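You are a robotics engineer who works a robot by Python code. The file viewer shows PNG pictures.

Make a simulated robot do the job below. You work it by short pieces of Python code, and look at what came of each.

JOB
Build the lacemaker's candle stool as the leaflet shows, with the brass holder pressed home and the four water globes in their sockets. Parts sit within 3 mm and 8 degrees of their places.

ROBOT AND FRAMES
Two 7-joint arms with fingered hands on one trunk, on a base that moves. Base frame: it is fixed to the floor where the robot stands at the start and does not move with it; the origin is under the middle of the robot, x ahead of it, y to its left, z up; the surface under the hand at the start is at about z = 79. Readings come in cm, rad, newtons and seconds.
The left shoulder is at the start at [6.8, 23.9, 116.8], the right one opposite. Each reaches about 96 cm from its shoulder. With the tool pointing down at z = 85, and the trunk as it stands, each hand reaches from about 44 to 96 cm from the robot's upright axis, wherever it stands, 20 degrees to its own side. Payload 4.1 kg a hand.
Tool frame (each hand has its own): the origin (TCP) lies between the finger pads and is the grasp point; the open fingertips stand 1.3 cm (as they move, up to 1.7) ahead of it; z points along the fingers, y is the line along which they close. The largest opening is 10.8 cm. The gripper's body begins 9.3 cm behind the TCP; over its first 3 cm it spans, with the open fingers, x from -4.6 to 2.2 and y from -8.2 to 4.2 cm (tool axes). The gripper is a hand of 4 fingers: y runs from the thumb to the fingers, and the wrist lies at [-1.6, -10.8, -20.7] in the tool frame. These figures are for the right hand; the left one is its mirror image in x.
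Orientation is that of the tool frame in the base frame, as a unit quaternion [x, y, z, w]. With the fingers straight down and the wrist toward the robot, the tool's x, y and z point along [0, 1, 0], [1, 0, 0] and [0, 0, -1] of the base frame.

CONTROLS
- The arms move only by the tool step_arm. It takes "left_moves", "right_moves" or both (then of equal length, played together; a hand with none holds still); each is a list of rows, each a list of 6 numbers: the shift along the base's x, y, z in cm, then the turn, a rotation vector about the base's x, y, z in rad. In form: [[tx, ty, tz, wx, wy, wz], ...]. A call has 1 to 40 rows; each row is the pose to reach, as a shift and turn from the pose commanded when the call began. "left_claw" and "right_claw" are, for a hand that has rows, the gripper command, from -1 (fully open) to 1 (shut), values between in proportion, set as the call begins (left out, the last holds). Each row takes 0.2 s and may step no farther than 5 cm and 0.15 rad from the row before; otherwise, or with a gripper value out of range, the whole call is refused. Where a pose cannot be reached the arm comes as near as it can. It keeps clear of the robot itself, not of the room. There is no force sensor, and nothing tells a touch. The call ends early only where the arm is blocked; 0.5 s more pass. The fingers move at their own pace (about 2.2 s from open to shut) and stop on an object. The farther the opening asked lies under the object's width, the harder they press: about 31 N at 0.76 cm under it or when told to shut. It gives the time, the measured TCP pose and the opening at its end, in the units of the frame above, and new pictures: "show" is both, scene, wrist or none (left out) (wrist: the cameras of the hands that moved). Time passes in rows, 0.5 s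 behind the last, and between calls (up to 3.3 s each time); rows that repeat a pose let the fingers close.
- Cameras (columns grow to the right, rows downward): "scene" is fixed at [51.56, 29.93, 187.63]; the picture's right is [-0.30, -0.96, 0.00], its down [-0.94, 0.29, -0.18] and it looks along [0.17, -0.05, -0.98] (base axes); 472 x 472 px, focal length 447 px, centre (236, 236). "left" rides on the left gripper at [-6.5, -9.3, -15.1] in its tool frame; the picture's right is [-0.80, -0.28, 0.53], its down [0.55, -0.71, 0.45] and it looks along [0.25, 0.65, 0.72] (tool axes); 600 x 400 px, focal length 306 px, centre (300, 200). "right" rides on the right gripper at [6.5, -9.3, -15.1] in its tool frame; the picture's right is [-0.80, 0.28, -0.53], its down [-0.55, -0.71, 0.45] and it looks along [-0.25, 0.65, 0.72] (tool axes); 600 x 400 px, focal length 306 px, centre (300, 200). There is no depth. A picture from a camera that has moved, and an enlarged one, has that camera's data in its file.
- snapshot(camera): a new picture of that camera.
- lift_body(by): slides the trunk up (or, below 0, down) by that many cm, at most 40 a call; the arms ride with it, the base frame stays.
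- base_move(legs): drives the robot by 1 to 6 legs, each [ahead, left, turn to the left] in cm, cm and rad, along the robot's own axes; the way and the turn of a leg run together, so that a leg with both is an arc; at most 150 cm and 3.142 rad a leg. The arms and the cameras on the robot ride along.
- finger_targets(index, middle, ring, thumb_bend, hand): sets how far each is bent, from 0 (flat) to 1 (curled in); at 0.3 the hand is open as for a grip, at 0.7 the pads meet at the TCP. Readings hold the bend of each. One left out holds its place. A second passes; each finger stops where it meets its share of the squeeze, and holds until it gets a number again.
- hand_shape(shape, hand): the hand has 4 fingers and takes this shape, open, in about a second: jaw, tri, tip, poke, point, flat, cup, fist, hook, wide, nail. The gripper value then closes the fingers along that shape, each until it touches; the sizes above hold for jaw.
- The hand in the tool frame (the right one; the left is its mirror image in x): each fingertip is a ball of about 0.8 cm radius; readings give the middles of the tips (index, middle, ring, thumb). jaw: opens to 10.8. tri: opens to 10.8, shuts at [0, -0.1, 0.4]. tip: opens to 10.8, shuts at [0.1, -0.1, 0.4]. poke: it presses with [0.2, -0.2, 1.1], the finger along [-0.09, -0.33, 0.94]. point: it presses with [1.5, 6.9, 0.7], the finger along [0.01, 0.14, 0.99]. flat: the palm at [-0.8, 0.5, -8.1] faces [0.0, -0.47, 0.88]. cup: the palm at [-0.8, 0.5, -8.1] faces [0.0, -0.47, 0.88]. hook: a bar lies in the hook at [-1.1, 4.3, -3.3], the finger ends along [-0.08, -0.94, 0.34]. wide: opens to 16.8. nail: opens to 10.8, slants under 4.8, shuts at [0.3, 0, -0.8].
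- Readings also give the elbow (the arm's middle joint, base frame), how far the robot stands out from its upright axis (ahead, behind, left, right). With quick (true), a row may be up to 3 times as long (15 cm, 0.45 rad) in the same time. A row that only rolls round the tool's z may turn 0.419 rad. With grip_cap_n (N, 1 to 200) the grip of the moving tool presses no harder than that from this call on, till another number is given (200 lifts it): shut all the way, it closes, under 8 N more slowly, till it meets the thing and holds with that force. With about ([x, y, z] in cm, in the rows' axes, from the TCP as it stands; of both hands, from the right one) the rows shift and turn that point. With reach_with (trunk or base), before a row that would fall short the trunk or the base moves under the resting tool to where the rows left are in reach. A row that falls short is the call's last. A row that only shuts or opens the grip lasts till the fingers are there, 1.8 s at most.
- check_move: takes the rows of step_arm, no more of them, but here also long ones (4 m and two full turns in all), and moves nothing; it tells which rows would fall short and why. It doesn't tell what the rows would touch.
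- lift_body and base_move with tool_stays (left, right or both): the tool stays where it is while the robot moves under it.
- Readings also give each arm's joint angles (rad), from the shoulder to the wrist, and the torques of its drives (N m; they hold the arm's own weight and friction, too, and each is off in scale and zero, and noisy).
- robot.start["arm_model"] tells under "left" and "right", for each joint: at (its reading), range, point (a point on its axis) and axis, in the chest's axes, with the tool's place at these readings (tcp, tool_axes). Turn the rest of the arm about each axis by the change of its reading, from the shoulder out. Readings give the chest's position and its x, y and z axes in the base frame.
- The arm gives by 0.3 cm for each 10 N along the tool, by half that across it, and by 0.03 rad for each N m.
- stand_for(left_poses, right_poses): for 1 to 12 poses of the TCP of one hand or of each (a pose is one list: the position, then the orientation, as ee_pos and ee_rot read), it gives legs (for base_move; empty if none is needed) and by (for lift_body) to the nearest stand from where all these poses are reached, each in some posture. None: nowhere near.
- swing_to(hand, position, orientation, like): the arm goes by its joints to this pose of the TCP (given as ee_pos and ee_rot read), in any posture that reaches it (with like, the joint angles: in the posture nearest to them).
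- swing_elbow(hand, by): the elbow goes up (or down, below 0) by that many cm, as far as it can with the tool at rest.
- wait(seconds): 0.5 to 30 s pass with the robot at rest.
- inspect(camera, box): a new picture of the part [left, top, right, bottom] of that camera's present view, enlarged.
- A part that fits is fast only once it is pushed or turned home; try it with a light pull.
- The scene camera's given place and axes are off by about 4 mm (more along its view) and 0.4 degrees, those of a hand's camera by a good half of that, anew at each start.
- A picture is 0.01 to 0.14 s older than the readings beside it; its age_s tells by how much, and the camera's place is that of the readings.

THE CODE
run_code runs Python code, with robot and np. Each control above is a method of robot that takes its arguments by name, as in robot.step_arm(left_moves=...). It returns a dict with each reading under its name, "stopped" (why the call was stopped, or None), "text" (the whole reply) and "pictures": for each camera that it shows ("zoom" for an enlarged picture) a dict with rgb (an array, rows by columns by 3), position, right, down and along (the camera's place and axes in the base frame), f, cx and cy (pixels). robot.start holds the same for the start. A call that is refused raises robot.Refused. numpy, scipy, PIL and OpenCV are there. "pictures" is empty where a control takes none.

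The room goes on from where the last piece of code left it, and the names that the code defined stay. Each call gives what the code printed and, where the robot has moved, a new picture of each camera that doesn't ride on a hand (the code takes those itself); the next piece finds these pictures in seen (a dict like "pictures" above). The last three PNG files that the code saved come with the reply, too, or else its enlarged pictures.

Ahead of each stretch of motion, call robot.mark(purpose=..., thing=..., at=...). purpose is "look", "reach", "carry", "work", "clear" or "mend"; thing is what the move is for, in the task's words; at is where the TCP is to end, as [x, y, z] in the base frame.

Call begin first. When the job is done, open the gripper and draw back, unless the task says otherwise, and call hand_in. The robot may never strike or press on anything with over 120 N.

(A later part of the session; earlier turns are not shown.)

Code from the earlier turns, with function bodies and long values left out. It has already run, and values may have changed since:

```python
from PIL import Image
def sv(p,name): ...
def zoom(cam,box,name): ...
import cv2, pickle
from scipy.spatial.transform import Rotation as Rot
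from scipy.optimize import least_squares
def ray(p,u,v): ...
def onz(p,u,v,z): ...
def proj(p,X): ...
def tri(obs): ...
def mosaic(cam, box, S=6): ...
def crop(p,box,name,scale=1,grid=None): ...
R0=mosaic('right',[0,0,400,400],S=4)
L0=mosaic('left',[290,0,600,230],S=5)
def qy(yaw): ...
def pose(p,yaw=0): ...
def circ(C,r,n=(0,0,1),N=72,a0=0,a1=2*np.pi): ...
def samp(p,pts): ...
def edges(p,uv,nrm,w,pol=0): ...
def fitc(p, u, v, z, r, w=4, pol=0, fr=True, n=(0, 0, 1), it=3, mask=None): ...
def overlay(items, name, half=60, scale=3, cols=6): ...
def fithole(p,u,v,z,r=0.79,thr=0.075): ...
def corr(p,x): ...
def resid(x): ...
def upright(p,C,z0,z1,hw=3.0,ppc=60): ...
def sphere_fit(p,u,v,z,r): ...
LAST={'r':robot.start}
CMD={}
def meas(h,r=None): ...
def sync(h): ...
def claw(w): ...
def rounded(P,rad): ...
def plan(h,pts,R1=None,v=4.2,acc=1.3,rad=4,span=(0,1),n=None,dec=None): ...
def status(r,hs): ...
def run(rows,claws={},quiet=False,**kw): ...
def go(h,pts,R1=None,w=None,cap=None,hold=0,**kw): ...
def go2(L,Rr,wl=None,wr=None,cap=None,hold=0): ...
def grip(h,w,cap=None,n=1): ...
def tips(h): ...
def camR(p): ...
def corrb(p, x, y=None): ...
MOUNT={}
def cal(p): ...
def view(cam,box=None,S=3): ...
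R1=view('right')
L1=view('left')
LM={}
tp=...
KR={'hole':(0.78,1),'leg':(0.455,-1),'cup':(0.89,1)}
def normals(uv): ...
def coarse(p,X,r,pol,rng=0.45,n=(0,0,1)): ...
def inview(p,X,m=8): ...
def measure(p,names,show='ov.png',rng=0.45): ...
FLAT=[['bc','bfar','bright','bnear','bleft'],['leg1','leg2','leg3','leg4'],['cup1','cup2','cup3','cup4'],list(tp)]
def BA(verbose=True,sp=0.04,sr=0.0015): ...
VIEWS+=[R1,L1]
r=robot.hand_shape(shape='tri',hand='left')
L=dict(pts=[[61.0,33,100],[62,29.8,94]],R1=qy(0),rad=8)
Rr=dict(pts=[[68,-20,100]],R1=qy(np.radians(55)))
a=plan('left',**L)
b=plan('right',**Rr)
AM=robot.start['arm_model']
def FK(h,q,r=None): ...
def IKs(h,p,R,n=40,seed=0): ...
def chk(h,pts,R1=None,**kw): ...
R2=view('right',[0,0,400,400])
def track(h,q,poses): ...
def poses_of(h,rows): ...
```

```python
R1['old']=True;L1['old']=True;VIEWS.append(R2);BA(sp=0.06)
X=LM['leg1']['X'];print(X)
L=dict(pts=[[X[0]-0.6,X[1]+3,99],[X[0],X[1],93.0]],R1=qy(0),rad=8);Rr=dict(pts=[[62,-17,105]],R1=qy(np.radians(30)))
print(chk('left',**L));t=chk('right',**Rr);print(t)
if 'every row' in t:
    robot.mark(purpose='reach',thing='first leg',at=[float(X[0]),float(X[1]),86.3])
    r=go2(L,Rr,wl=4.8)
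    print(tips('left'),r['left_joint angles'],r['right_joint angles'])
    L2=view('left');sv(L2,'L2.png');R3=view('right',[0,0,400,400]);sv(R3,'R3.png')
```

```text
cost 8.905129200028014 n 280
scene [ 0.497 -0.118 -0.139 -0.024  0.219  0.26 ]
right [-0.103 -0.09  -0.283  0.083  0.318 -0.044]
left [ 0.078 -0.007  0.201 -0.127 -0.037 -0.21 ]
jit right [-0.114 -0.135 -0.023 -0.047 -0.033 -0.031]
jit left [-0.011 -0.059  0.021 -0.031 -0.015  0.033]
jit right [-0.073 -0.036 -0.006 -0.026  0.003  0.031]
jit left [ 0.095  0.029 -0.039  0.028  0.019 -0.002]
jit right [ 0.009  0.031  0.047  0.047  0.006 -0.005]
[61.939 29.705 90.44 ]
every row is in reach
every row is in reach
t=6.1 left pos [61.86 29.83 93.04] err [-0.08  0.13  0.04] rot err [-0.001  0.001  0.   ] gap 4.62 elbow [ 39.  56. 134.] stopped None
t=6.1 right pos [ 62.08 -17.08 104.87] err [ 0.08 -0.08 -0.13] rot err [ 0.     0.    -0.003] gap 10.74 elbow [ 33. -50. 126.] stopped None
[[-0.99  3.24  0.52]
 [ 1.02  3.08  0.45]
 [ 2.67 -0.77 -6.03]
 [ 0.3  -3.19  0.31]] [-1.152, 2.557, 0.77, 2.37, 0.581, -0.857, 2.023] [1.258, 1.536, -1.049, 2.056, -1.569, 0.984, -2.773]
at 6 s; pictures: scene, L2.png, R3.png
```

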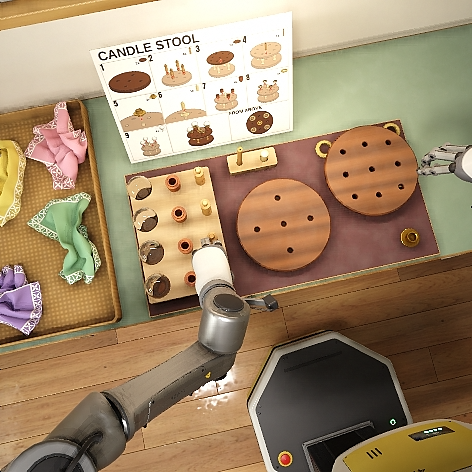

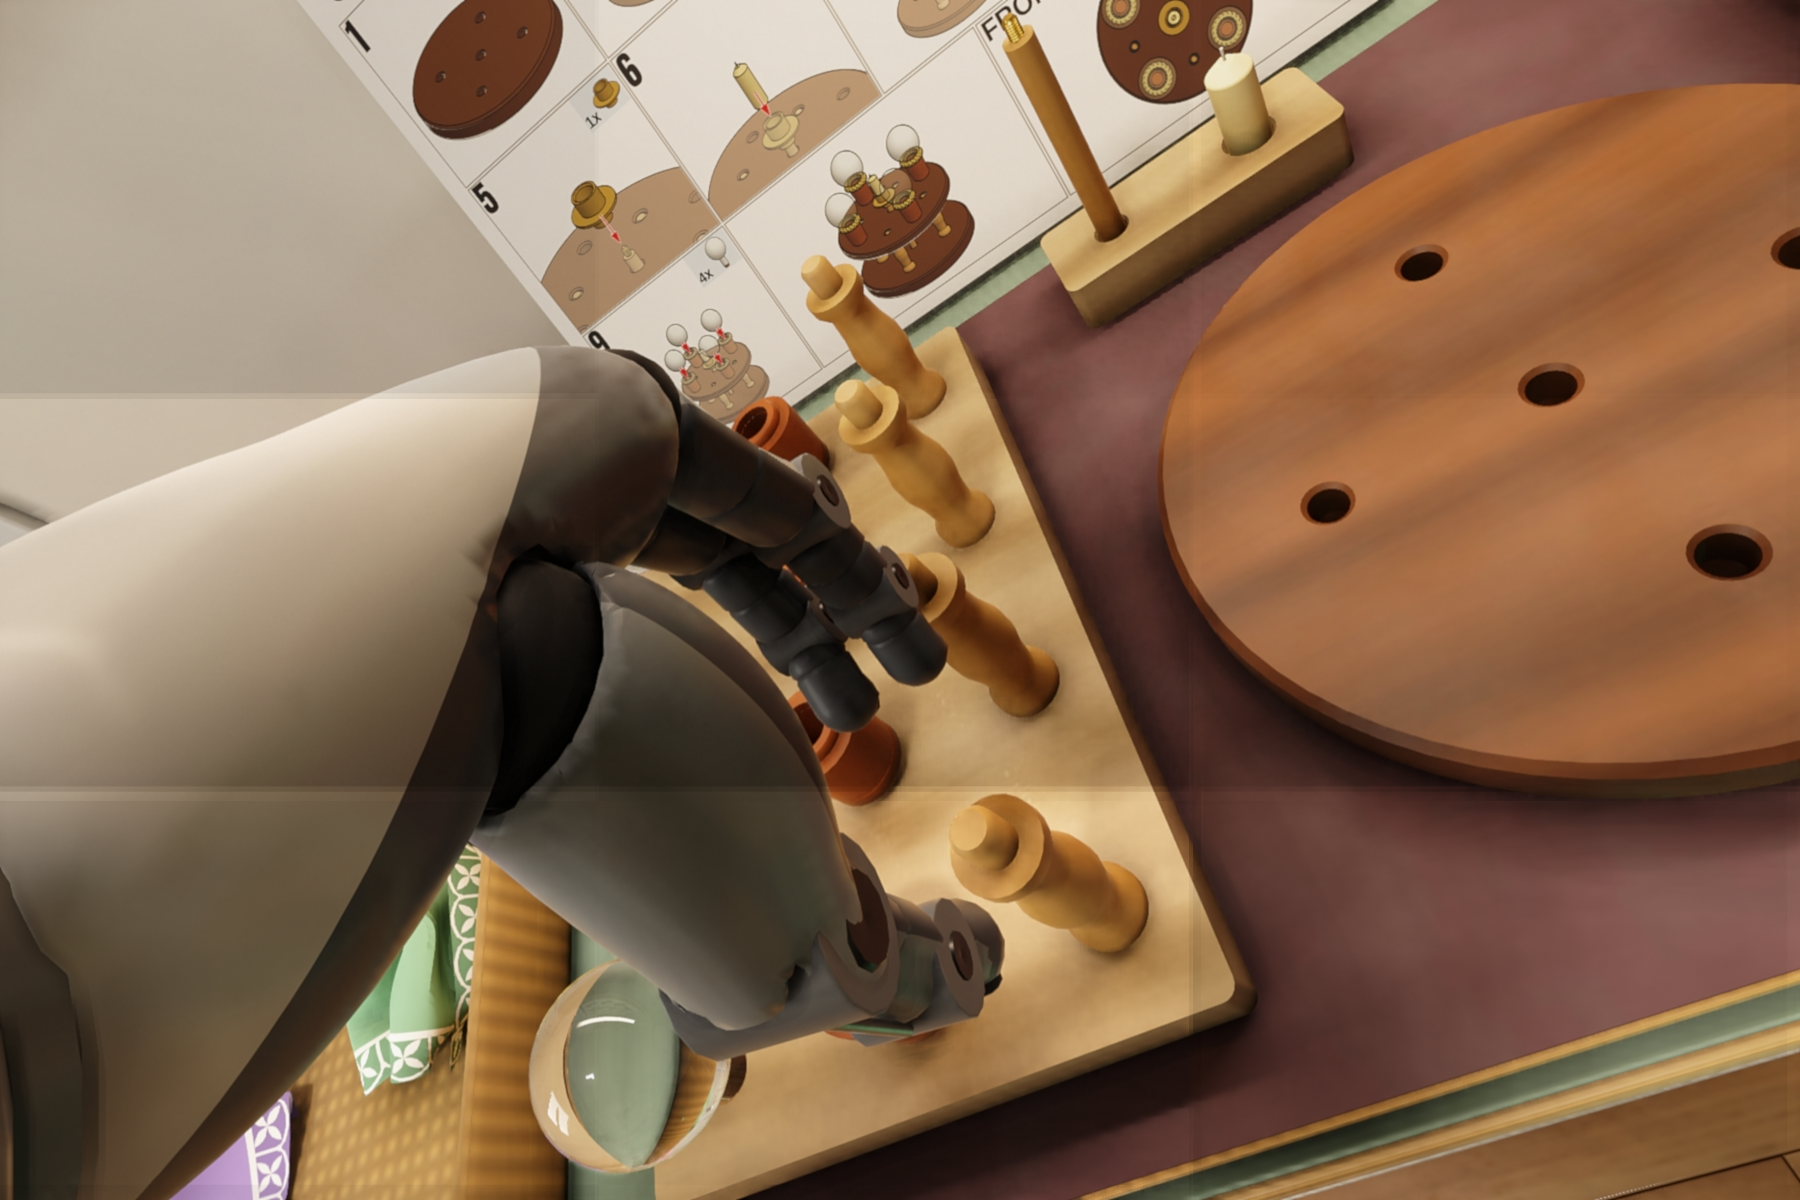

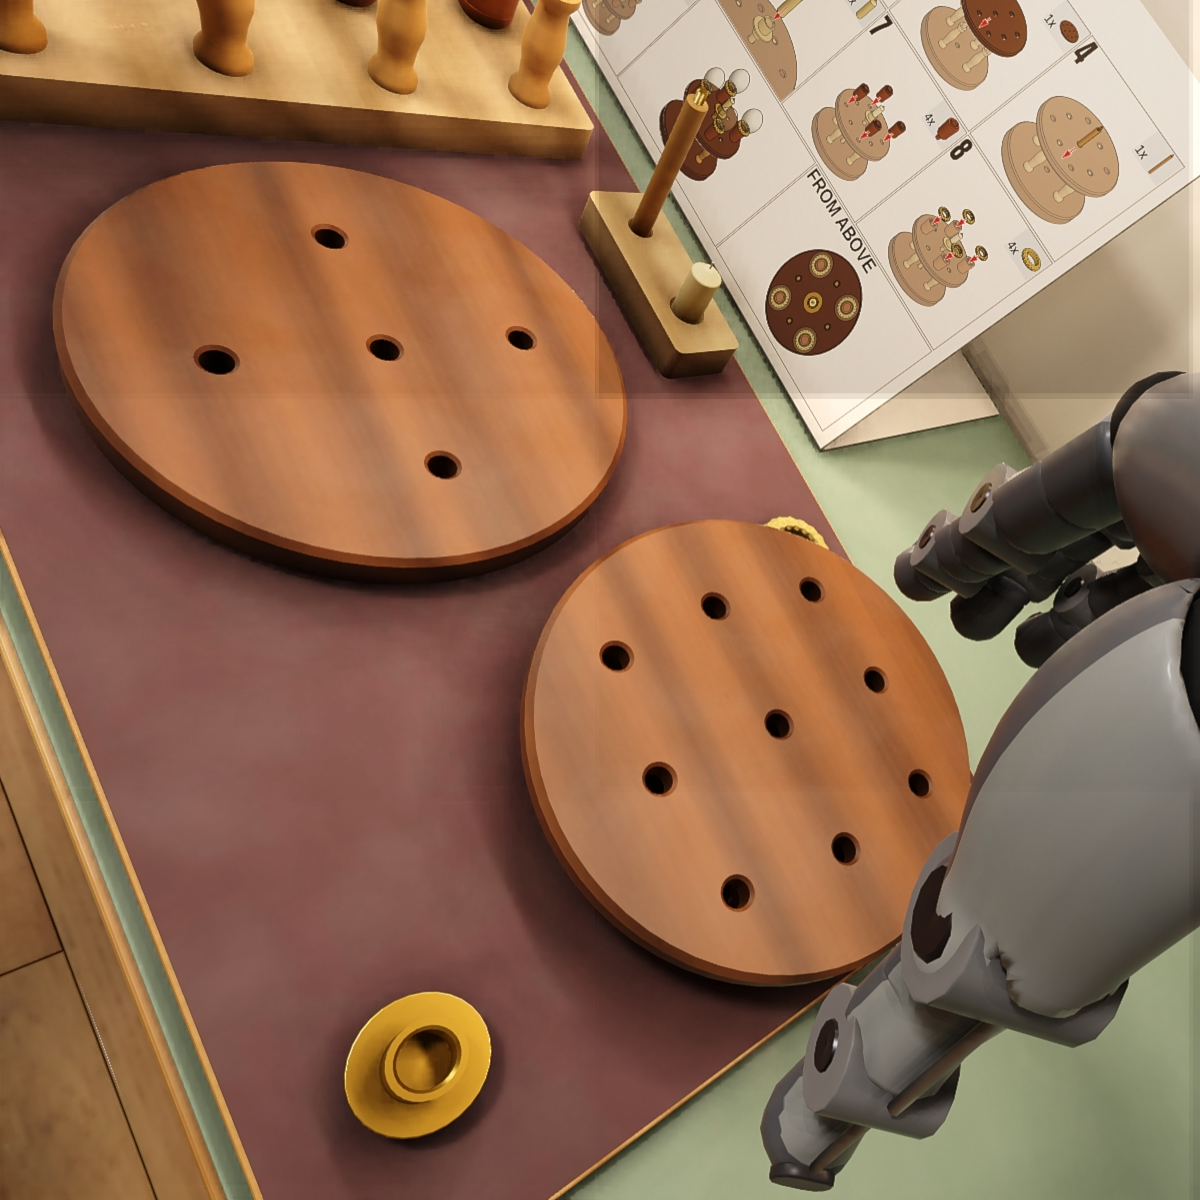

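```python
measure(L2,list(LM),'ov1.png');measure(R3,list(LM),'ov2.png')
VIEWS+=[L2,R3];BA(sp=0.06)
def chkw(h,pts,R=None):
    p0,R0_=CMD[h];rows=[]
    for p in pts:
        Rr_=qy(np.radians(p[3])) if len(p)>3 else (R or R0_)
        rows.append(list(map(float,np.array(p[:3])-p0))+list(map(float,(Rr_*R0_.inv()).as_rotvec())))
    return robot.check_move(**{h+'_moves':rows})['text'].split('\n')[0][:330]
for tgt in (['75.7,10.9'],['68.5,4.9'],['62.5,12.1'],['69.7,18.1']):
    x_,y_=eval(tgt[0]);print(tgt,chkw('left',[[62,29.7,86.3],[62,29.7,91],[x_,y_,91],[x_,y_,86]]))
print(chkw('left',[[62,29.7,96],[75.4,-2.5,96],[75.4,-2.5,82.5],[75.4,-2.5,93],[69,22,93]]))
print(chkw('left',[[85,27.7,96],[85,27.7,86],[85,27.7,96],[62.5,12,96],[62.5,12,86]]))
print(chkw('left',[[86.7,42,96],[86.7,42,86],[86.7,42,104],[62.7,6,104],[62.7,6,97]]))
print(chkw('left',[[63,44,96],[63,44,86],[63,44,104],[63.8,17.8,104],[63.8,17.8,97]]))
for q,el,m in sorted(IKs('left',np.array([62,29.7,90.]),qy(0)),key=lambda t:-t[2])[:12]: print(np.round(q,2),np.round(el),round(m,2))
```

```text
bc score 0.35 r 0.770 res 0.24 d [-0.12  0.11] 
bfar score 0.34 r 0.757 res 0.20 d [-0.14  0.11] 
bnear score 0.35 r 0.774 res 0.15 d [-0.11  0.11] 
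bleft score 0.35 r 0.767 res 0.28 d [-0.12  0.1 ] 
leg1 score 0.17 r 0.454 res 0.12 d [-0.11  0.08] 
cup1 score 0.10 r 0.879 res 0.26 d [ 0.16 -0.66] REJECT
leg2 score 0.14 r 0.437 res 0.15 d [-0.23  0.11] 
cup2 score 0.16 r 0.888 res 0.08 d [-0.13  0.12] 
leg3 score 0.34 r 0.459 res 0.12 d [-0.13  0.08] 
cup3 score 0.10 r 0.856 res 0.16 d [0.51 0.52] REJECT
leg4 score 0.11 r 0.418 res 0.07 d [-0.55  0.05] REJECT
cup4 score 0.29 r 0.862 res 0.10 d [-0.13  0.07] 
bc score 0.35 r 0.745 res 0.36 d [0.16 0.36] REJECT
bfar score 0.35 r 0.745 res 0.33 d [0.17 0.34] 
bright score 0.35 r 0.743 res 0.40 d [0.16 0.33] REJECT
bnear score 0.35 r 0.756 res 0.45 d [0.13 0.35] 
bleft score 0.34 r 0.760 res 0.33 d [0.15 0.37] 
tc score 0.35 r 0.734 res 0.35 d [0.18 0.28] REJECT
tfar score 0.34 r 0.745 res 0.34 d [0.2  0.26] 
tright score 0.35 r 0.752 res 0.27 d [0.17 0.24] 
tnear score 0.35 r 0.727 res 0.49 d [0.19 0.25] REJECT
tleft score 0.35 r 0.739 res 0.39 d [0.19 0.29] REJECT
tFL score 0.35 r 0.748 res 0.32 d [0.19 0.28] 
tFR score 0.32 r 0.749 res 0.34 d [0.18 0.25] 
tNR score 0.35 r 0.739 res 0.43 d [0.18 0.22] REJECT
tNL score 0.35 r 0.728 res 0.51 d [0.18 0.3 ] REJECT
cost 22.319274942725347 n 324
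scene [ 0.456 -0.032  0.045 -0.062  0.212  0.238]
right [-0.221 -0.064 -0.392  0.079  0.307 -0.057]
left [ 0.043 -0.023  0.166 -0.14  -0.034 -0.219]
jit right [-0.063 -0.093 -0.006 -0.041 -0.05  -0.026]
jit left [-0.052 -0.036  0.001 -0.03  -0.014  0.033]
jit right [-0.057 -0.021  0.015 -0.018 -0.008  0.039]
jit left [ 0.019  0.024 -0.06   0.036  0.018 -0.006]
jit right [ 0.024  0.046  0.068  0.057 -0.008  0.001]
jit left [ 0.011 -0.     0.038 -0.008  0.002  0.004]
jit right [-0.015 -0.02  -0.076 -0.039  0.02  -0.016]
['75.7,10.9'] left hand would fall short: row 1, 2, 3, 4 (row 1: joint 1, 2 at its end (1 is at the shoulder); short by 6.7 cm and 0.0 rad; another posture of the arm reaches the last pose; with reach_with the robot looks for a place from which the rows are in reach)
['68.5,4.9'] left hand would fall short: row 1, 2, 3, 4 (row 1: joint 1, 2 at its end (1 is at the shoulder); short by 6.7 cm and 0.0 rad; another posture of the arm reaches the last pose; with reach_with the robot looks for a place from which the rows are in reach)
['62.5,12.1'] left hand would fall short: row 1, 2, 3, 4 (row 1: joint 1, 2 at its end (1 is at the shoulder); short by 6.7 cm and 0.0 rad; another posture of the arm reaches the last pose; with reach_with the robot looks for a place from which the rows are in reach)
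['69.7,18.1'] left hand would fall short: row 1, 2, 3, 4 (row 1: joint 1, 2 at its end (1 is at the shoulder); short by 6.7 cm and 0.0 rad; another posture of the arm reaches the last pose; with reach_with the robot looks for a place from which the rows are in reach)
left hand would fall short: row 2, 3, 4, 5 (row 2: joint 1, 2 at its end (1 is at the shoulder); short by 32.8 cm and 0.0 rad; another posture of the arm reaches the last pose; with reach_with the robot looks for a place from which the rows are in reach)
left hand would fall short: row 1, 2, 3, 4, 5 (row 1: joint 1, 2 at its end (1 is at the shoulder); short by 23.2 cm and 0.0 rad; another posture of the arm reaches the last pose; with reach_with the robot looks for a place from which the rows are in reach)
left hand would fall short: row 1, 2, 3, 4, 5 (row 1: joint 1, 2 at its end (1 is at the shoulder); short by 20.9 cm and 0.0 rad; another posture of the arm reaches the last pose; with reach_with the robot looks for a place from which the rows are in reach)
left hand would fall short: row 4, 5 (row 4: joint 1, 2 at its end (1 is at the shoulder); short by 5.9 cm and 0.0 rad; another posture of the arm reaches the last pose; with reach_with the robot looks for a place from which the rows are in reach)
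[ 0.85  1.16 -0.8   2.19 -2.29  1.41 -2.  ] [ 39.  62. 111.] 0.32
[ 0.88  1.18 -0.84  2.19 -2.29  1.39 -1.98] [ 39.  63. 112.] 0.32
[ 1.65  1.24 -1.8   2.19 -2.27  1.01 -1.55] [ 43.  58. 129.] 0.32
[ 1.29  1.27 -1.36  2.2  -2.25  1.18 -1.74] [ 42.  61. 122.] 0.32
[ 1.39  1.27 -1.48  2.2  -2.25  1.14 -1.69] [ 42.  61. 124.] 0.32
[ 0.54  0.87 -0.33  2.2  -2.44  1.69 -2.33] [36. 58. 98.] 0.31
[ 0.54  0.87 -0.32  2.2  -2.44  1.69 -2.33] [36. 58. 98.] 0.31
[ 0.5   0.82 -0.26  2.21 -2.47  1.73 -2.39] [36. 57. 96.] 0.28
[ 1.85  1.18 -2.41  2.42  0.35 -0.93  2.16] [ 44.  56. 133.] 0.09
[ 0.52  0.9  -0.68  2.43  0.51 -1.7   1.16] [36. 58. 97.] 0.08
[ 0.7   1.1  -0.95  2.45  0.56 -1.53  1.38] [ 37.  62. 105.] 0.06
[ 0.7   1.1  -0.95  2.45  0.56 -1.52  1.38] [ 37.  62. 105.] 0.06
at 6 s; pictures: scene, ov1.png, ov2.png
```

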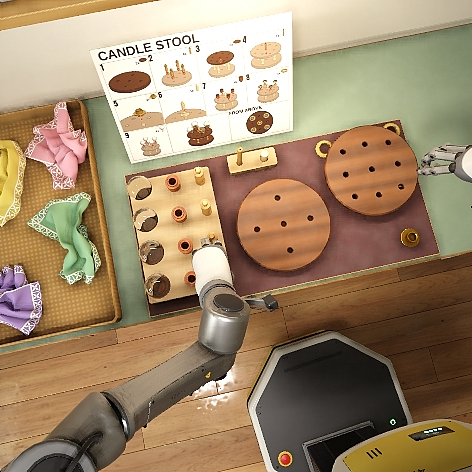

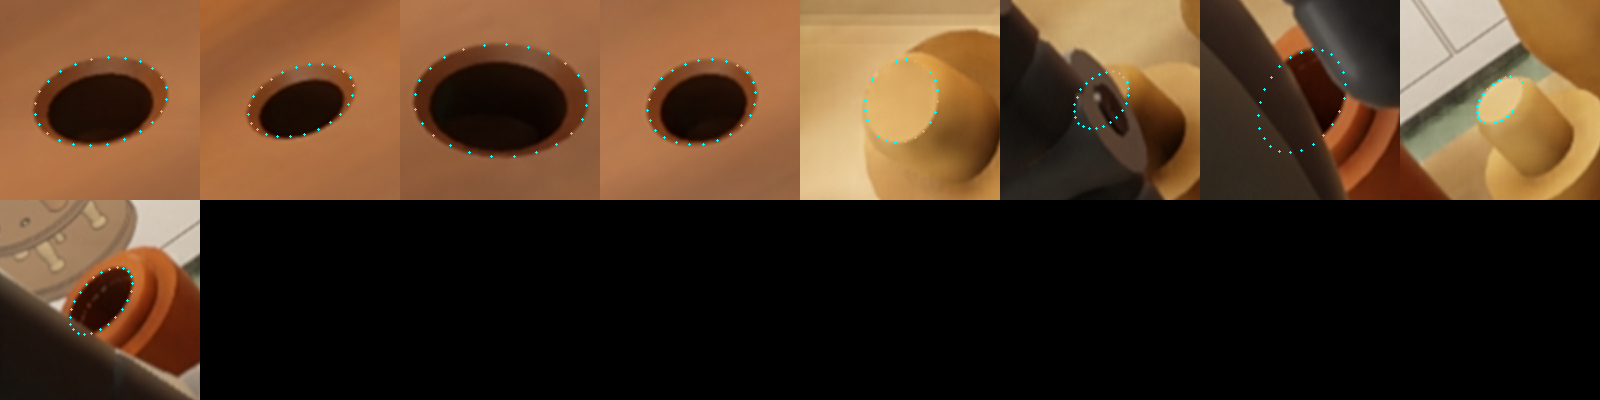

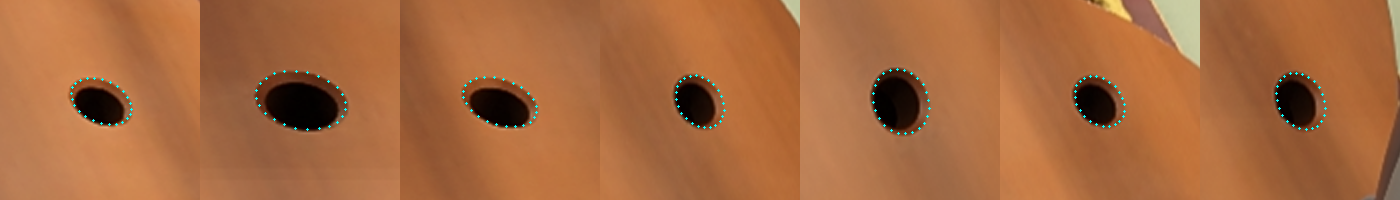

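```python
del L2['obs']['leg2'],L2['obs']['cup2'],L2['obs']['cup4']
def best(h,p,R,q0):
    rg=np.array(AM[h]['range']);mid=rg.mean(1);hf=(rg[:,1]-rg[:,0])/2
    def f(q):
        a,b,_=FK(h,q);return np.r_[(a-p)*3,(b*R.inv()).as_rotvec()*100,((q-mid)/hf)**3]
    s=least_squares(f,np.clip(q0,rg[:,0]+1e-3,rg[:,1]-1e-3),bounds=(rg[:,0],rg[:,1]));q=s.x
    return q,FK(h,q)[2][3],np.minimum(q-rg[:,0],rg[:,1]-q).min(),np.linalg.norm(s.fun[:6])
KP=[[62,29.7,101],[62,29.7,86],[85,27.6,86],[75.7,10.9,86],[68.5,4.9,86],[62.5,12,86],[75.4,-2.5,82.5],[69,22,93],[87,17,90],[69,11.5,104],[86.7,42,86],[63,44,86],[63,44,104],[62.7,6,104],[63.8,17.8,97],[75.4,16.7,97],[74.3,5,97]]
for nm,q0 in(('A',[1.29,1.27,-1.36,2.2,-2.25,1.18,-1.74]),('B',[0.9,1.1,-1.1,2.4,0.56,-1.4,1.5])):
    print(nm)
    for p in KP:
        q,el,m,e=best('left',np.array(p,float),qy(0),np.array(q0));print(p,np.round(q,2),np.round(el),round(m,2),round(e,2))
print(chkw('left',[[61.9,29.7,97],[61.9,29.7,102]]))
```

```text
A
[62, 29.7, 101] [ 1.61  1.38 -1.45  2.19 -1.96  1.18 -1.84] [ 39.  61. 130.] 0.32 0.01
[62, 29.7, 86] [ 1.23  1.23 -1.4   2.17 -2.36  1.15 -1.7 ] [ 42.  61. 119.] 0.34 0.01
[85, 27.6, 86] [ 1.46  0.88 -1.64  1.29 -1.94  0.77 -2.17] [ 52.  50. 120.] 0.83 0.0
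[75.7, 10.9, 86] [ 1.61  0.64 -1.7   1.55 -2.13  1.02 -1.63] [ 55.  40. 123.] 0.74 0.0
[68.5, 4.9, 86] [ 1.7   0.51 -1.75  1.69 -2.14  1.13 -1.37] [ 56.  34. 125.] 0.72 0.0
[62.5, 12, 86] [ 1.66  0.69 -1.75  2.01 -2.26  1.23 -1.25] [ 55.  41. 125.] 0.51 0.01
[75.4, -2.5, 82.5] [ 1.65  0.28 -1.75  1.24 -2.06  1.02 -1.57] [ 56.  26. 120.] 0.68 0.0
[69, 22, 93] [ 1.59  1.03 -1.58  1.94 -2.12  1.12 -1.69] [ 49.  53. 127.] 0.57 0.0
[87, 17, 90] [ 1.57  0.68 -1.64  1.16 -1.88  0.87 -2.12] [ 55.  42. 122.] 0.88 0.0
[69, 11.5, 104] [ 1.89  0.84 -1.61  1.81 -1.85  1.2  -1.67] [ 51.  44. 135.] 0.7 0.0
[86.7, 42, 86] [ 1.31  1.05 -1.53  1.13 -1.7   0.66 -2.64] [ 47.  56. 118.] 0.36 0.02
[63, 44, 86] [ 0.99  1.54 -1.25  2.03 -2.19  0.81 -2.1 ] [ 31.  67. 121.] 0.49 0.01
[63, 44, 104] [ 1.29  1.71 -1.17  2.03 -1.74  1.01 -2.39] [ 27.  67. 128.] 0.48 0.0
[62.7, 6, 104] [ 2.    0.71 -1.64  1.91 -1.82  1.25 -1.44] [ 51.  38. 138.] 0.6 0.0
[63.8, 17.8, 97] [ 1.75  0.98 -1.62  2.08 -2.05  1.22 -1.52] [ 50.  50. 131.] 0.43 0.01
[75.4, 16.7, 97] [ 1.71  0.88 -1.62  1.67 -1.96  1.08 -1.82] [ 52.  47. 129.] 0.84 0.0
[74.3, 5, 97] [ 1.81  0.6  -1.67  1.54 -1.91  1.12 -1.67] [ 55.  36. 130.] 0.89 0.0
B
[62, 29.7, 101] [ 0.86  1.12 -0.7   2.51  0.9  -1.71  1.35] [ 40.  62. 110.] 0.0 0.12
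[62, 29.7, 86] [ 0.85  1.18 -1.28  2.4   0.45 -1.34  1.56] [ 38.  63. 110.] 0.11 0.02
[85, 27.6, 86] [ 1.1   0.85 -1.24  1.63  0.74 -1.09  1.19] [ 49.  52. 109.] 0.89 0.0
[75.7, 10.9, 86] [ 1.27  0.66 -1.48  1.86  0.66 -1.32  1.64] [ 53.  44. 111.] 0.66 0.0
[68.5, 4.9, 86] [ 1.37  0.57 -1.6   2.    0.67 -1.44  1.89] [ 55.  40. 113.] 0.51 0.01
[62.5, 12, 86] [ 1.28  0.75 -1.62  2.28  0.56 -1.53  1.93] [ 52.  47. 112.] 0.24 0.01
[75.4, -2.5, 82.5] [ 1.32  0.32 -1.53  1.57  0.66 -1.34  1.71] [ 55.  32. 109.] 0.67 0.0
[69, 22, 93] [ 1.29  1.04 -1.46  2.26  0.73 -1.34  1.65] [ 48.  56. 118.] 0.26 0.01
[87, 17, 90] [ 1.29  0.67 -1.34  1.52  0.81 -1.16  1.29] [ 54.  44. 113.] 0.84 0.0
[69, 11.5, 104] [ 1.75  0.87 -1.58  2.19  1.07 -1.35  1.8 ] [ 52.  46. 131.] 0.32 0.01
[86.7, 42, 86] [ 0.98  1.   -1.09  1.51  0.88 -0.95  0.87] [ 45.  57. 109.] 1.01 0.0
[63, 44, 86] [ 0.49  1.44 -0.9   2.29  0.58 -1.01  1.25] [ 27.  68. 113.] 0.22 0.01
[63, 44, 104] [ 0.68  1.61 -0.57  2.39  1.13 -1.22  1.1 ] [ 27.  68. 121.] 0.12 0.02
[62.7, 6, 104] [ 1.88  0.75 -1.63  2.29  1.12 -1.39  2.03] [ 52.  41. 134.] 0.22 0.01
[63.8, 17.8, 97] [ 1.52  1.01 -1.58  2.41  0.82 -1.42  1.86] [ 49.  53. 124.] 0.1 0.02
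[75.4, 16.7, 97] [ 1.48  0.9  -1.49  2.03  0.89 -1.29  1.6 ] [ 52.  50. 122.] 0.49 0.0
[74.3, 5, 97] [ 1.62  0.63 -1.58  1.91  0.95 -1.33  1.77] [ 55.  39. 124.] 0.6 0.0
every row is in reach
at 6 s; pictures: scene
```

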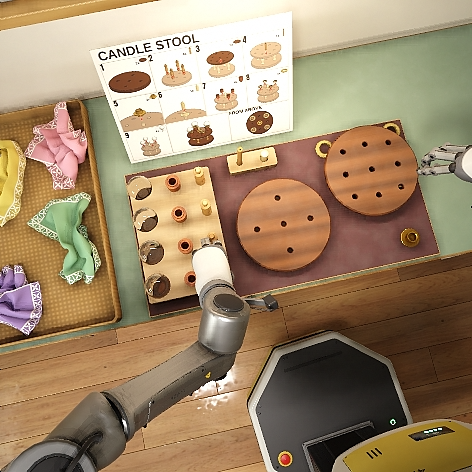

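```python
print(chkw('left',[[61.9,29.7,98],[60,33,109]]))
qA,el,m,e=best('left',np.array([62,29.7,105.]),qy(0),np.array([1.61,1.38,-1.45,2.19,-1.96,1.18,-1.84]))
qn=np.array(LAST['r']['left_joint angles'])
for t in np.linspace(0,1,11):
    a,b,pts=FK('left',qn+(qA-qn)*t);print(np.round(a),np.round(b.apply([0,0,1]),2),np.round(pts[3]),np.round(pts[6]))
```

```text
every row is in reach
[62. 30. 93.] [ 0.  0. -1.] [ 39.  56. 135.] [ 54.  31. 110.]
[ 65.  33. 102.] [ 0.29  0.19 -0.94] [ 33.  58. 139.] [ 55.  35. 116.]
[ 66.  36. 109.] [ 0.6   0.29 -0.75] [ 27.  60. 140.] [ 53.  38. 121.]
[ 66.  37. 115.] [ 0.85  0.25 -0.46] [ 22.  62. 139.] [ 51.  40. 124.]
[ 65.  37. 118.] [ 0.99  0.04 -0.15] [ 19.  65. 136.] [ 49.  42. 125.]
[ 63.  35. 119.] [ 0.95 -0.3   0.07] [ 19.  67. 132.] [ 48.  43. 125.]
[ 61.  31. 117.] [ 0.74 -0.67  0.11] [ 21.  68. 128.] [ 48.  42. 123.]
[ 59.  27. 114.] [ 0.4  -0.92 -0.06] [ 24.  68. 126.] [ 49.  40. 121.]
[ 58.  25. 109.] [ 0.06 -0.9  -0.42] [ 29.  67. 126.] [ 51.  37. 120.]
[ 58.  26. 105.] [-0.1  -0.57 -0.82] [ 34.  65. 128.] [ 53.  34. 120.]
[ 62.  30. 105.] [-0. -0. -1.] [ 38.  61. 132.] [ 54.  31. 121.]
at 6 s; pictures: scene
```

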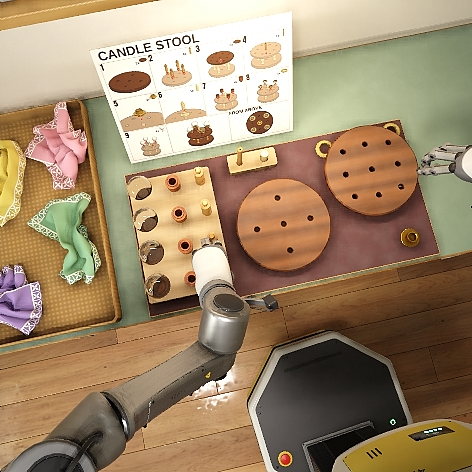

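```python
X=LM['leg1']['X']
robot.mark(purpose='mend',thing='left arm posture for the legs',at=[float(X[0]),float(X[1]),100.5])
go('left',[[X[0],X[1],100.5]])
qA,el,m,e=best('left',np.array([X[0],X[1],100.5]),qy(0),np.array([1.61,1.38,-1.45,2.19,-1.96,1.18,-1.84]))
r=robot.swing_to(hand='left',position=[float(X[0]),float(X[1]),100.5],orientation=list(map(float,qy(0).as_quat())),like=list(map(float,qA)));LAST['r']=r
print(r['text'])
CMD['left']=(np.array([X[0],X[1],100.5]),qy(0))
print(chkw('left',[[62,29.7,86.3],[62,29.7,91],[75.7,10.9,91],[75.7,10.9,86],[75.7,10.9,94],[69.7,29,94],[69.7,29,86],[69.7,29,91],[68.5,4.9,91],[68.5,4.9,86]]))
```

```text
t=8.1 left pos [ 61.73  29.7  100.66] err [-0.08 -0.08  0.16] rot err [-0.001  0.001  0.   ] gap 4.62 elbow [ 35.  56. 139.] stopped None
t: 13.1
left_ee_pos: [61.82, 29.82, 100.71]
left_ee_rot: [0.707, 0.707, 0.0, 0.001]
left_finger_gap: 4.65
left_shape: tri
left_bend: [0.52, 0.53, 0.95, 0.53]
left_fingertips: [[-0.99, 3.24, 0.52], [1.02, 3.08, 0.45], [2.67, -0.77, -6.03], [0.3, -3.19, 0.31]]
left_joint angles: [1.571, 1.379, -1.395, 2.211, -1.969, 1.208, -1.84]
left_joint torques: [25.92, 8.27, 13.34, -0.68, 0.02, 0.12, -0.25]
left_elbow: [39.27, 61.99, 128.87]
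right_ee_pos: [62.05, -17.07, 104.9]
right_ee_rot: [0.5, 0.866, 0.0, -0.001]
right_finger_gap: 10.74
right_shape: jaw
right_bend: [0.3, 0.3, 0.3, 0.3]
right_fingertips: [[1.01, 6.16, 0.4], [-1.02, 6.23, 0.41], [-2.74, 6.12, -0.01], [-0.74, -6.08, 0.16]]
right_joint angles: [1.257, 1.538, -1.047, 2.053, -1.559, 0.984, -2.784]
right_joint torques: [16.2, 8.17, 8.29, -1.25, 0.67, -0.82, 0.08]
right_elbow: [32.94, -50.29, 125.45]
trunk travel left (down, up): [-67.5, 26.5]
robot x, y, heading: [9.0, 8.19, -0.005]
stands out: [61.3, 28.9, 61.4, 65.8]
chest position: [9.36, 7.92, 116.64]
chest axes: [[1.0, -0.0018, -0.0035], [0.0018, 1.0, 0.0002], [0.0035, -0.0002, 1.0]]
every row is in reach
at 13 s; pictures: scene
```

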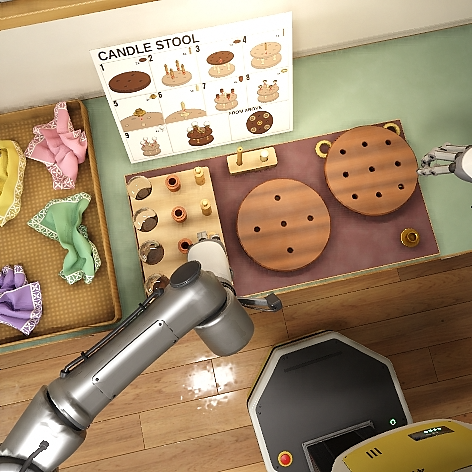

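```python
def measure(p,names,show='ov.png',rng=0.45,verbose=True):
    pc=cal(p);samp(pc,np.zeros((1,2)));out={};items=[];ds=[];rej=[]
    for k in names:
        X=LM[k]['X'];r,pol=KR[LM[k]['kind']]
        if not all(inview(pc,q,2) for q in circ(X,r,N=8)): continue
        (u,v),s=coarse(pc,X,r,pol,rng)
        hole=LM[k]['kind']=='hole'
        a=fithole(pc,u,v,X[2],r) if hole else fitc(pc,u,v,X[2],r,w=3,pol=pol)
        ok=(s>0.29 and a[3]<0.6 and abs(a[2]-r)<0.06) if hole else (s>(0.165 if LM[k]['kind']=='leg' else 0.31) and a[3]<0.4 and abs(a[2]-r)<0.025)
        if ok:
            out[k]=(a[0],a[1]);items.append((pc,[circ(onz(pc,a[0],a[1],X[2]),a[2],N=24)]));ds.append(f"{k}({(onz(pc,a[0],a[1],X[2])-X)[0]:.2f},{(onz(pc,a[0],a[1],X[2])-X)[1]:.2f})")
        else: rej.append(k)
    if verbose: print(p['cam'],' '.join(ds),'| rejected',rej)
    if show and items: overlay(items,show,half=50,scale=2,cols=8)
    p['obs']=out;return out
KR['hole']=(0.77,1)
L3=view('left');measure(L3,list(LM),'ov1.png');measure(R3,list(LM),None)
VIEWS.append(L3);BA(sp=0.07)
def nomtool(p):
    # tool pose that belongs to the picture's given camera pose
    return p['piv'],p['toolR']
def ballcurve(pc,C,r):
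    d=C-pc['position'];D=np.linalg.norm(d);d/=D
    return circ(C-d*r*r/D,r*np.sqrt(1-(r/D)**2),d,N=40)
def draw(pc,curves,name,box=None,scale=1,col=(0,255,255)):
    im=pc['rgb'].copy()
    if box is None: box=[0,0,im.shape[1],im.shape[0]]
    l,t,r_,b=[int(v) for v in box];l=max(l,0);t=max(t,0)
    im=cv2.resize(im[t:b,l:r_],None,fx=scale,fy=scale,interpolation=cv2.INTER_CUBIC)
    for cu in curves:
        for q in (proj(pc,cu)-[l,t])*scale-0.5: cv2.circle(im,(int(round(q[0])),int(round(q[1]))),1,col,-1)
    if name: Image.fromarray(im).save(name)
    return im
pc=corrb(L3,MOUNT['left']);P,R=nomtool(L3)
print('cam in tool',R.inv().apply(L3['position']-P),R.inv().apply(pc['position']-P))
im=draw(pc,[ballcurve(pc,P+R.apply(t),0.8) for t in tips('left')[[0,1,3]]],None,box=[700,520,1150,1100],scale=2)
Image.fromarray(((im/255.)**0.55*255).astype(np.uint8)).save('tips.png')
```

```text
left bc(-0.06,-0.12) bfar(-0.03,-0.13) bright(-0.05,-0.14) bnear(-0.08,-0.12) bleft(-0.06,-0.10) leg1(-0.08,-0.06) leg2(-0.02,-0.07) cup2(-0.03,-0.04) leg3(0.01,-0.07) | rejected ['cup1', 'cup3', 'leg4', 'cup4']
right bc(0.01,0.02) bfar(0.00,-0.00) bright(0.02,0.01) bnear(0.00,0.01) bleft(-0.00,0.00) tc(0.01,0.02) tfar(0.01,0.00) tright(0.00,-0.00) tnear(-0.01,-0.01) tleft(0.01,0.01) tFL(0.00,-0.00) tFR(0.00,0.01) tNR(-0.01,-0.01) tNL(0.02,0.03) | rejected []
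cost 15.411611862889536 n 356
scene [ 0.408 -0.021  0.021 -0.06   0.257  0.23 ]
right [-0.188 -0.075 -0.436  0.056  0.312 -0.088]
left [ 0.006 -0.007  0.192 -0.119  0.018 -0.264]
jit right [-0.056 -0.092 -0.    -0.046 -0.05  -0.026]
jit left [-0.087 -0.077  0.028 -0.009 -0.016  0.037]
jit right [-0.054 -0.02   0.014 -0.024 -0.002  0.032]
jit left [-0.012 -0.009 -0.052  0.027  0.023 -0.002]
jit right [ 0.03   0.048  0.067  0.05  -0.    -0.001]
jit left [-0.032 -0.037  0.078 -0.016 -0.014 -0.002]
jit right [-0.024 -0.017 -0.075 -0.023  0.018 -0.007]
jit left [ 0.076  0.06  -0.066 -0.014  0.016 -0.005]
cam in tool [ -6.591  -9.329 -15.014] [ -6.552  -9.201 -14.876]
at 13 s; pictures: ov1.png, tips.png
```

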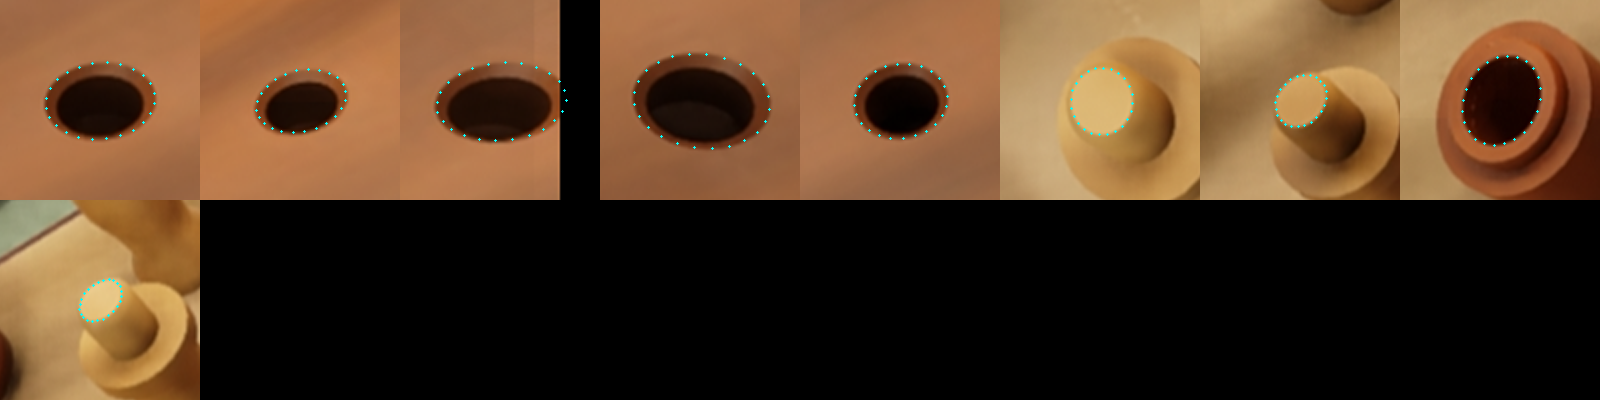

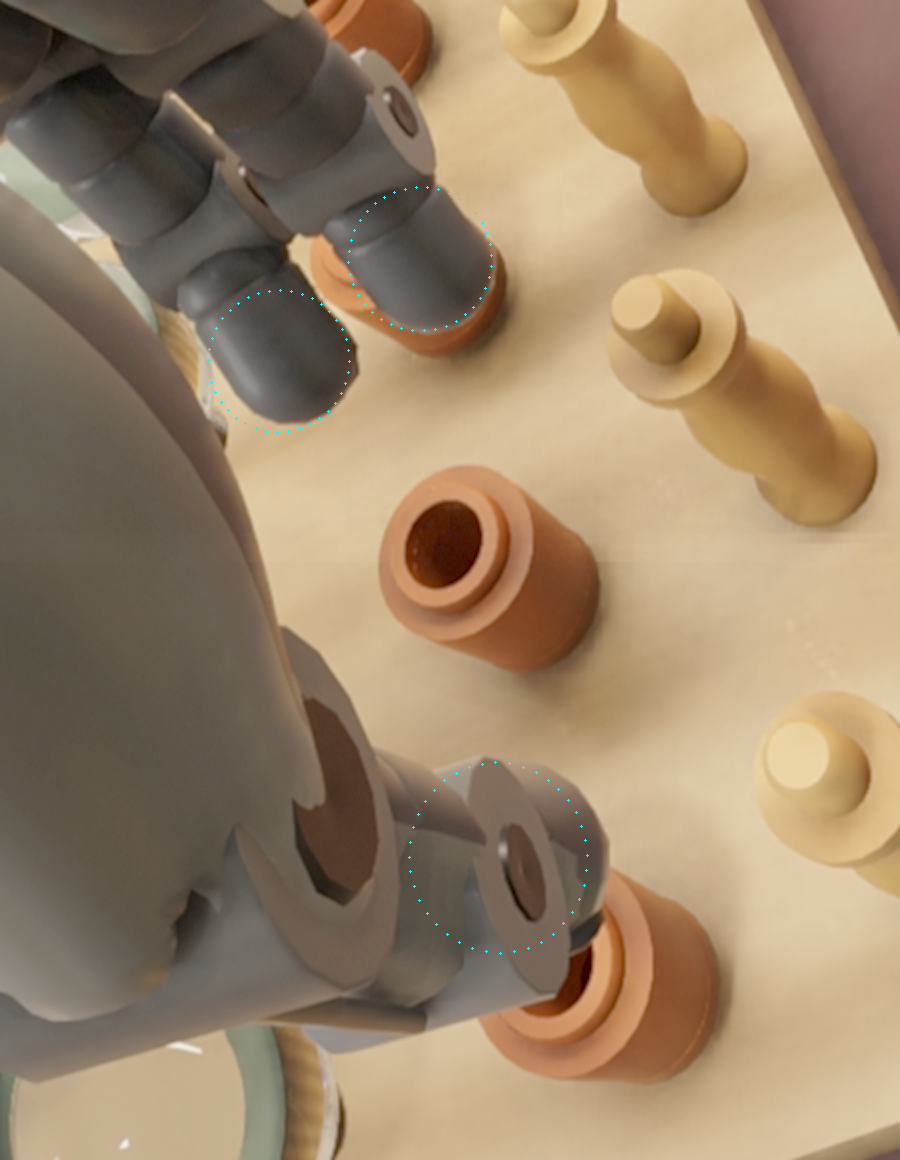

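```python
s=robot.snapshot(camera='left');print([k for k in s.keys()],s.get('left_ee_pos'),s['pictures']['left']['position'],L3['position'])
NM={'left':(np.array([-6.5,-9.3,-15.1]),np.array([[-0.80,-0.28,0.53],[0.55,-0.71,0.45],[0.25,0.65,0.72]]).T),
    'right':(np.array([6.5,-9.3,-15.1]),np.array([[-0.80,0.28,-0.53],[-0.55,-0.71,0.45],[-0.25,0.65,0.72]]).T)}
for p,h in((L0,'left'),(R0,'right')):
    P,R=meas(h,robot.start);print(h,R.inv().apply(p['position']-P));print(R.inv().as_matrix()@camR(p))
X=LM['leg1']['X'];print(X)
robot.mark(purpose='reach',thing='first leg',at=[float(X[0]-0.1),float(X[1]),86.2])
go('left',[[X[0]-0.15,X[1]-0.07,86.15]],v=3.2,dec=0.8)
Lg0=view('left',[200,120,460,400]);
r=grip('left',0,cap=10);print(tips('left'),r['left_bend'])
Lg1=view('left',[200,120,460,400])
def gam(im,g=0.7): return ((im/255.)**g*255).astype(np.uint8)
Image.fromarray(gam(np.hstack([Lg0['rgb'],Lg1['rgb']]))).save('g.png')
```

```text
['stopped', 'text', 'taken', 'pictures'] None [ 52.47  23.25 115.72] [ 52.47  23.25 115.72]
left [ -6.543  -9.16  -15.192]
[[-0.796  0.551  0.25 ]
 [-0.284 -0.706  0.649]
 [ 0.534  0.446  0.719]]
right [  6.525  -9.192 -15.225]
[[-0.8   -0.547 -0.246]
 [ 0.283 -0.705  0.65 ]
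 [-0.529  0.451  0.719]]
[61.781 29.763 90.601]
t=15.2 left pos [61.44 29.75 86.06] err [-0.19  0.06 -0.09] rot err [-0.001  0.001  0.   ] gap 4.65 elbow [ 43.  61. 121.] stopped None
t=17.3 left pos [61.45 29.74 86.08] err [-0.18  0.05 -0.07] rot err [-0.001  0.001  0.   ] gap 1.32 elbow [ 43.  61. 121.] stopped None
[[-1.02  1.15  0.49]
 [ 0.91  1.33  0.38]
 [ 2.68 -0.71 -6.59]
 [ 0.08 -1.82  0.3 ]] [0.67, 0.65, 0.99, 0.63]
at 17 s; pictures: scene, g.png
```

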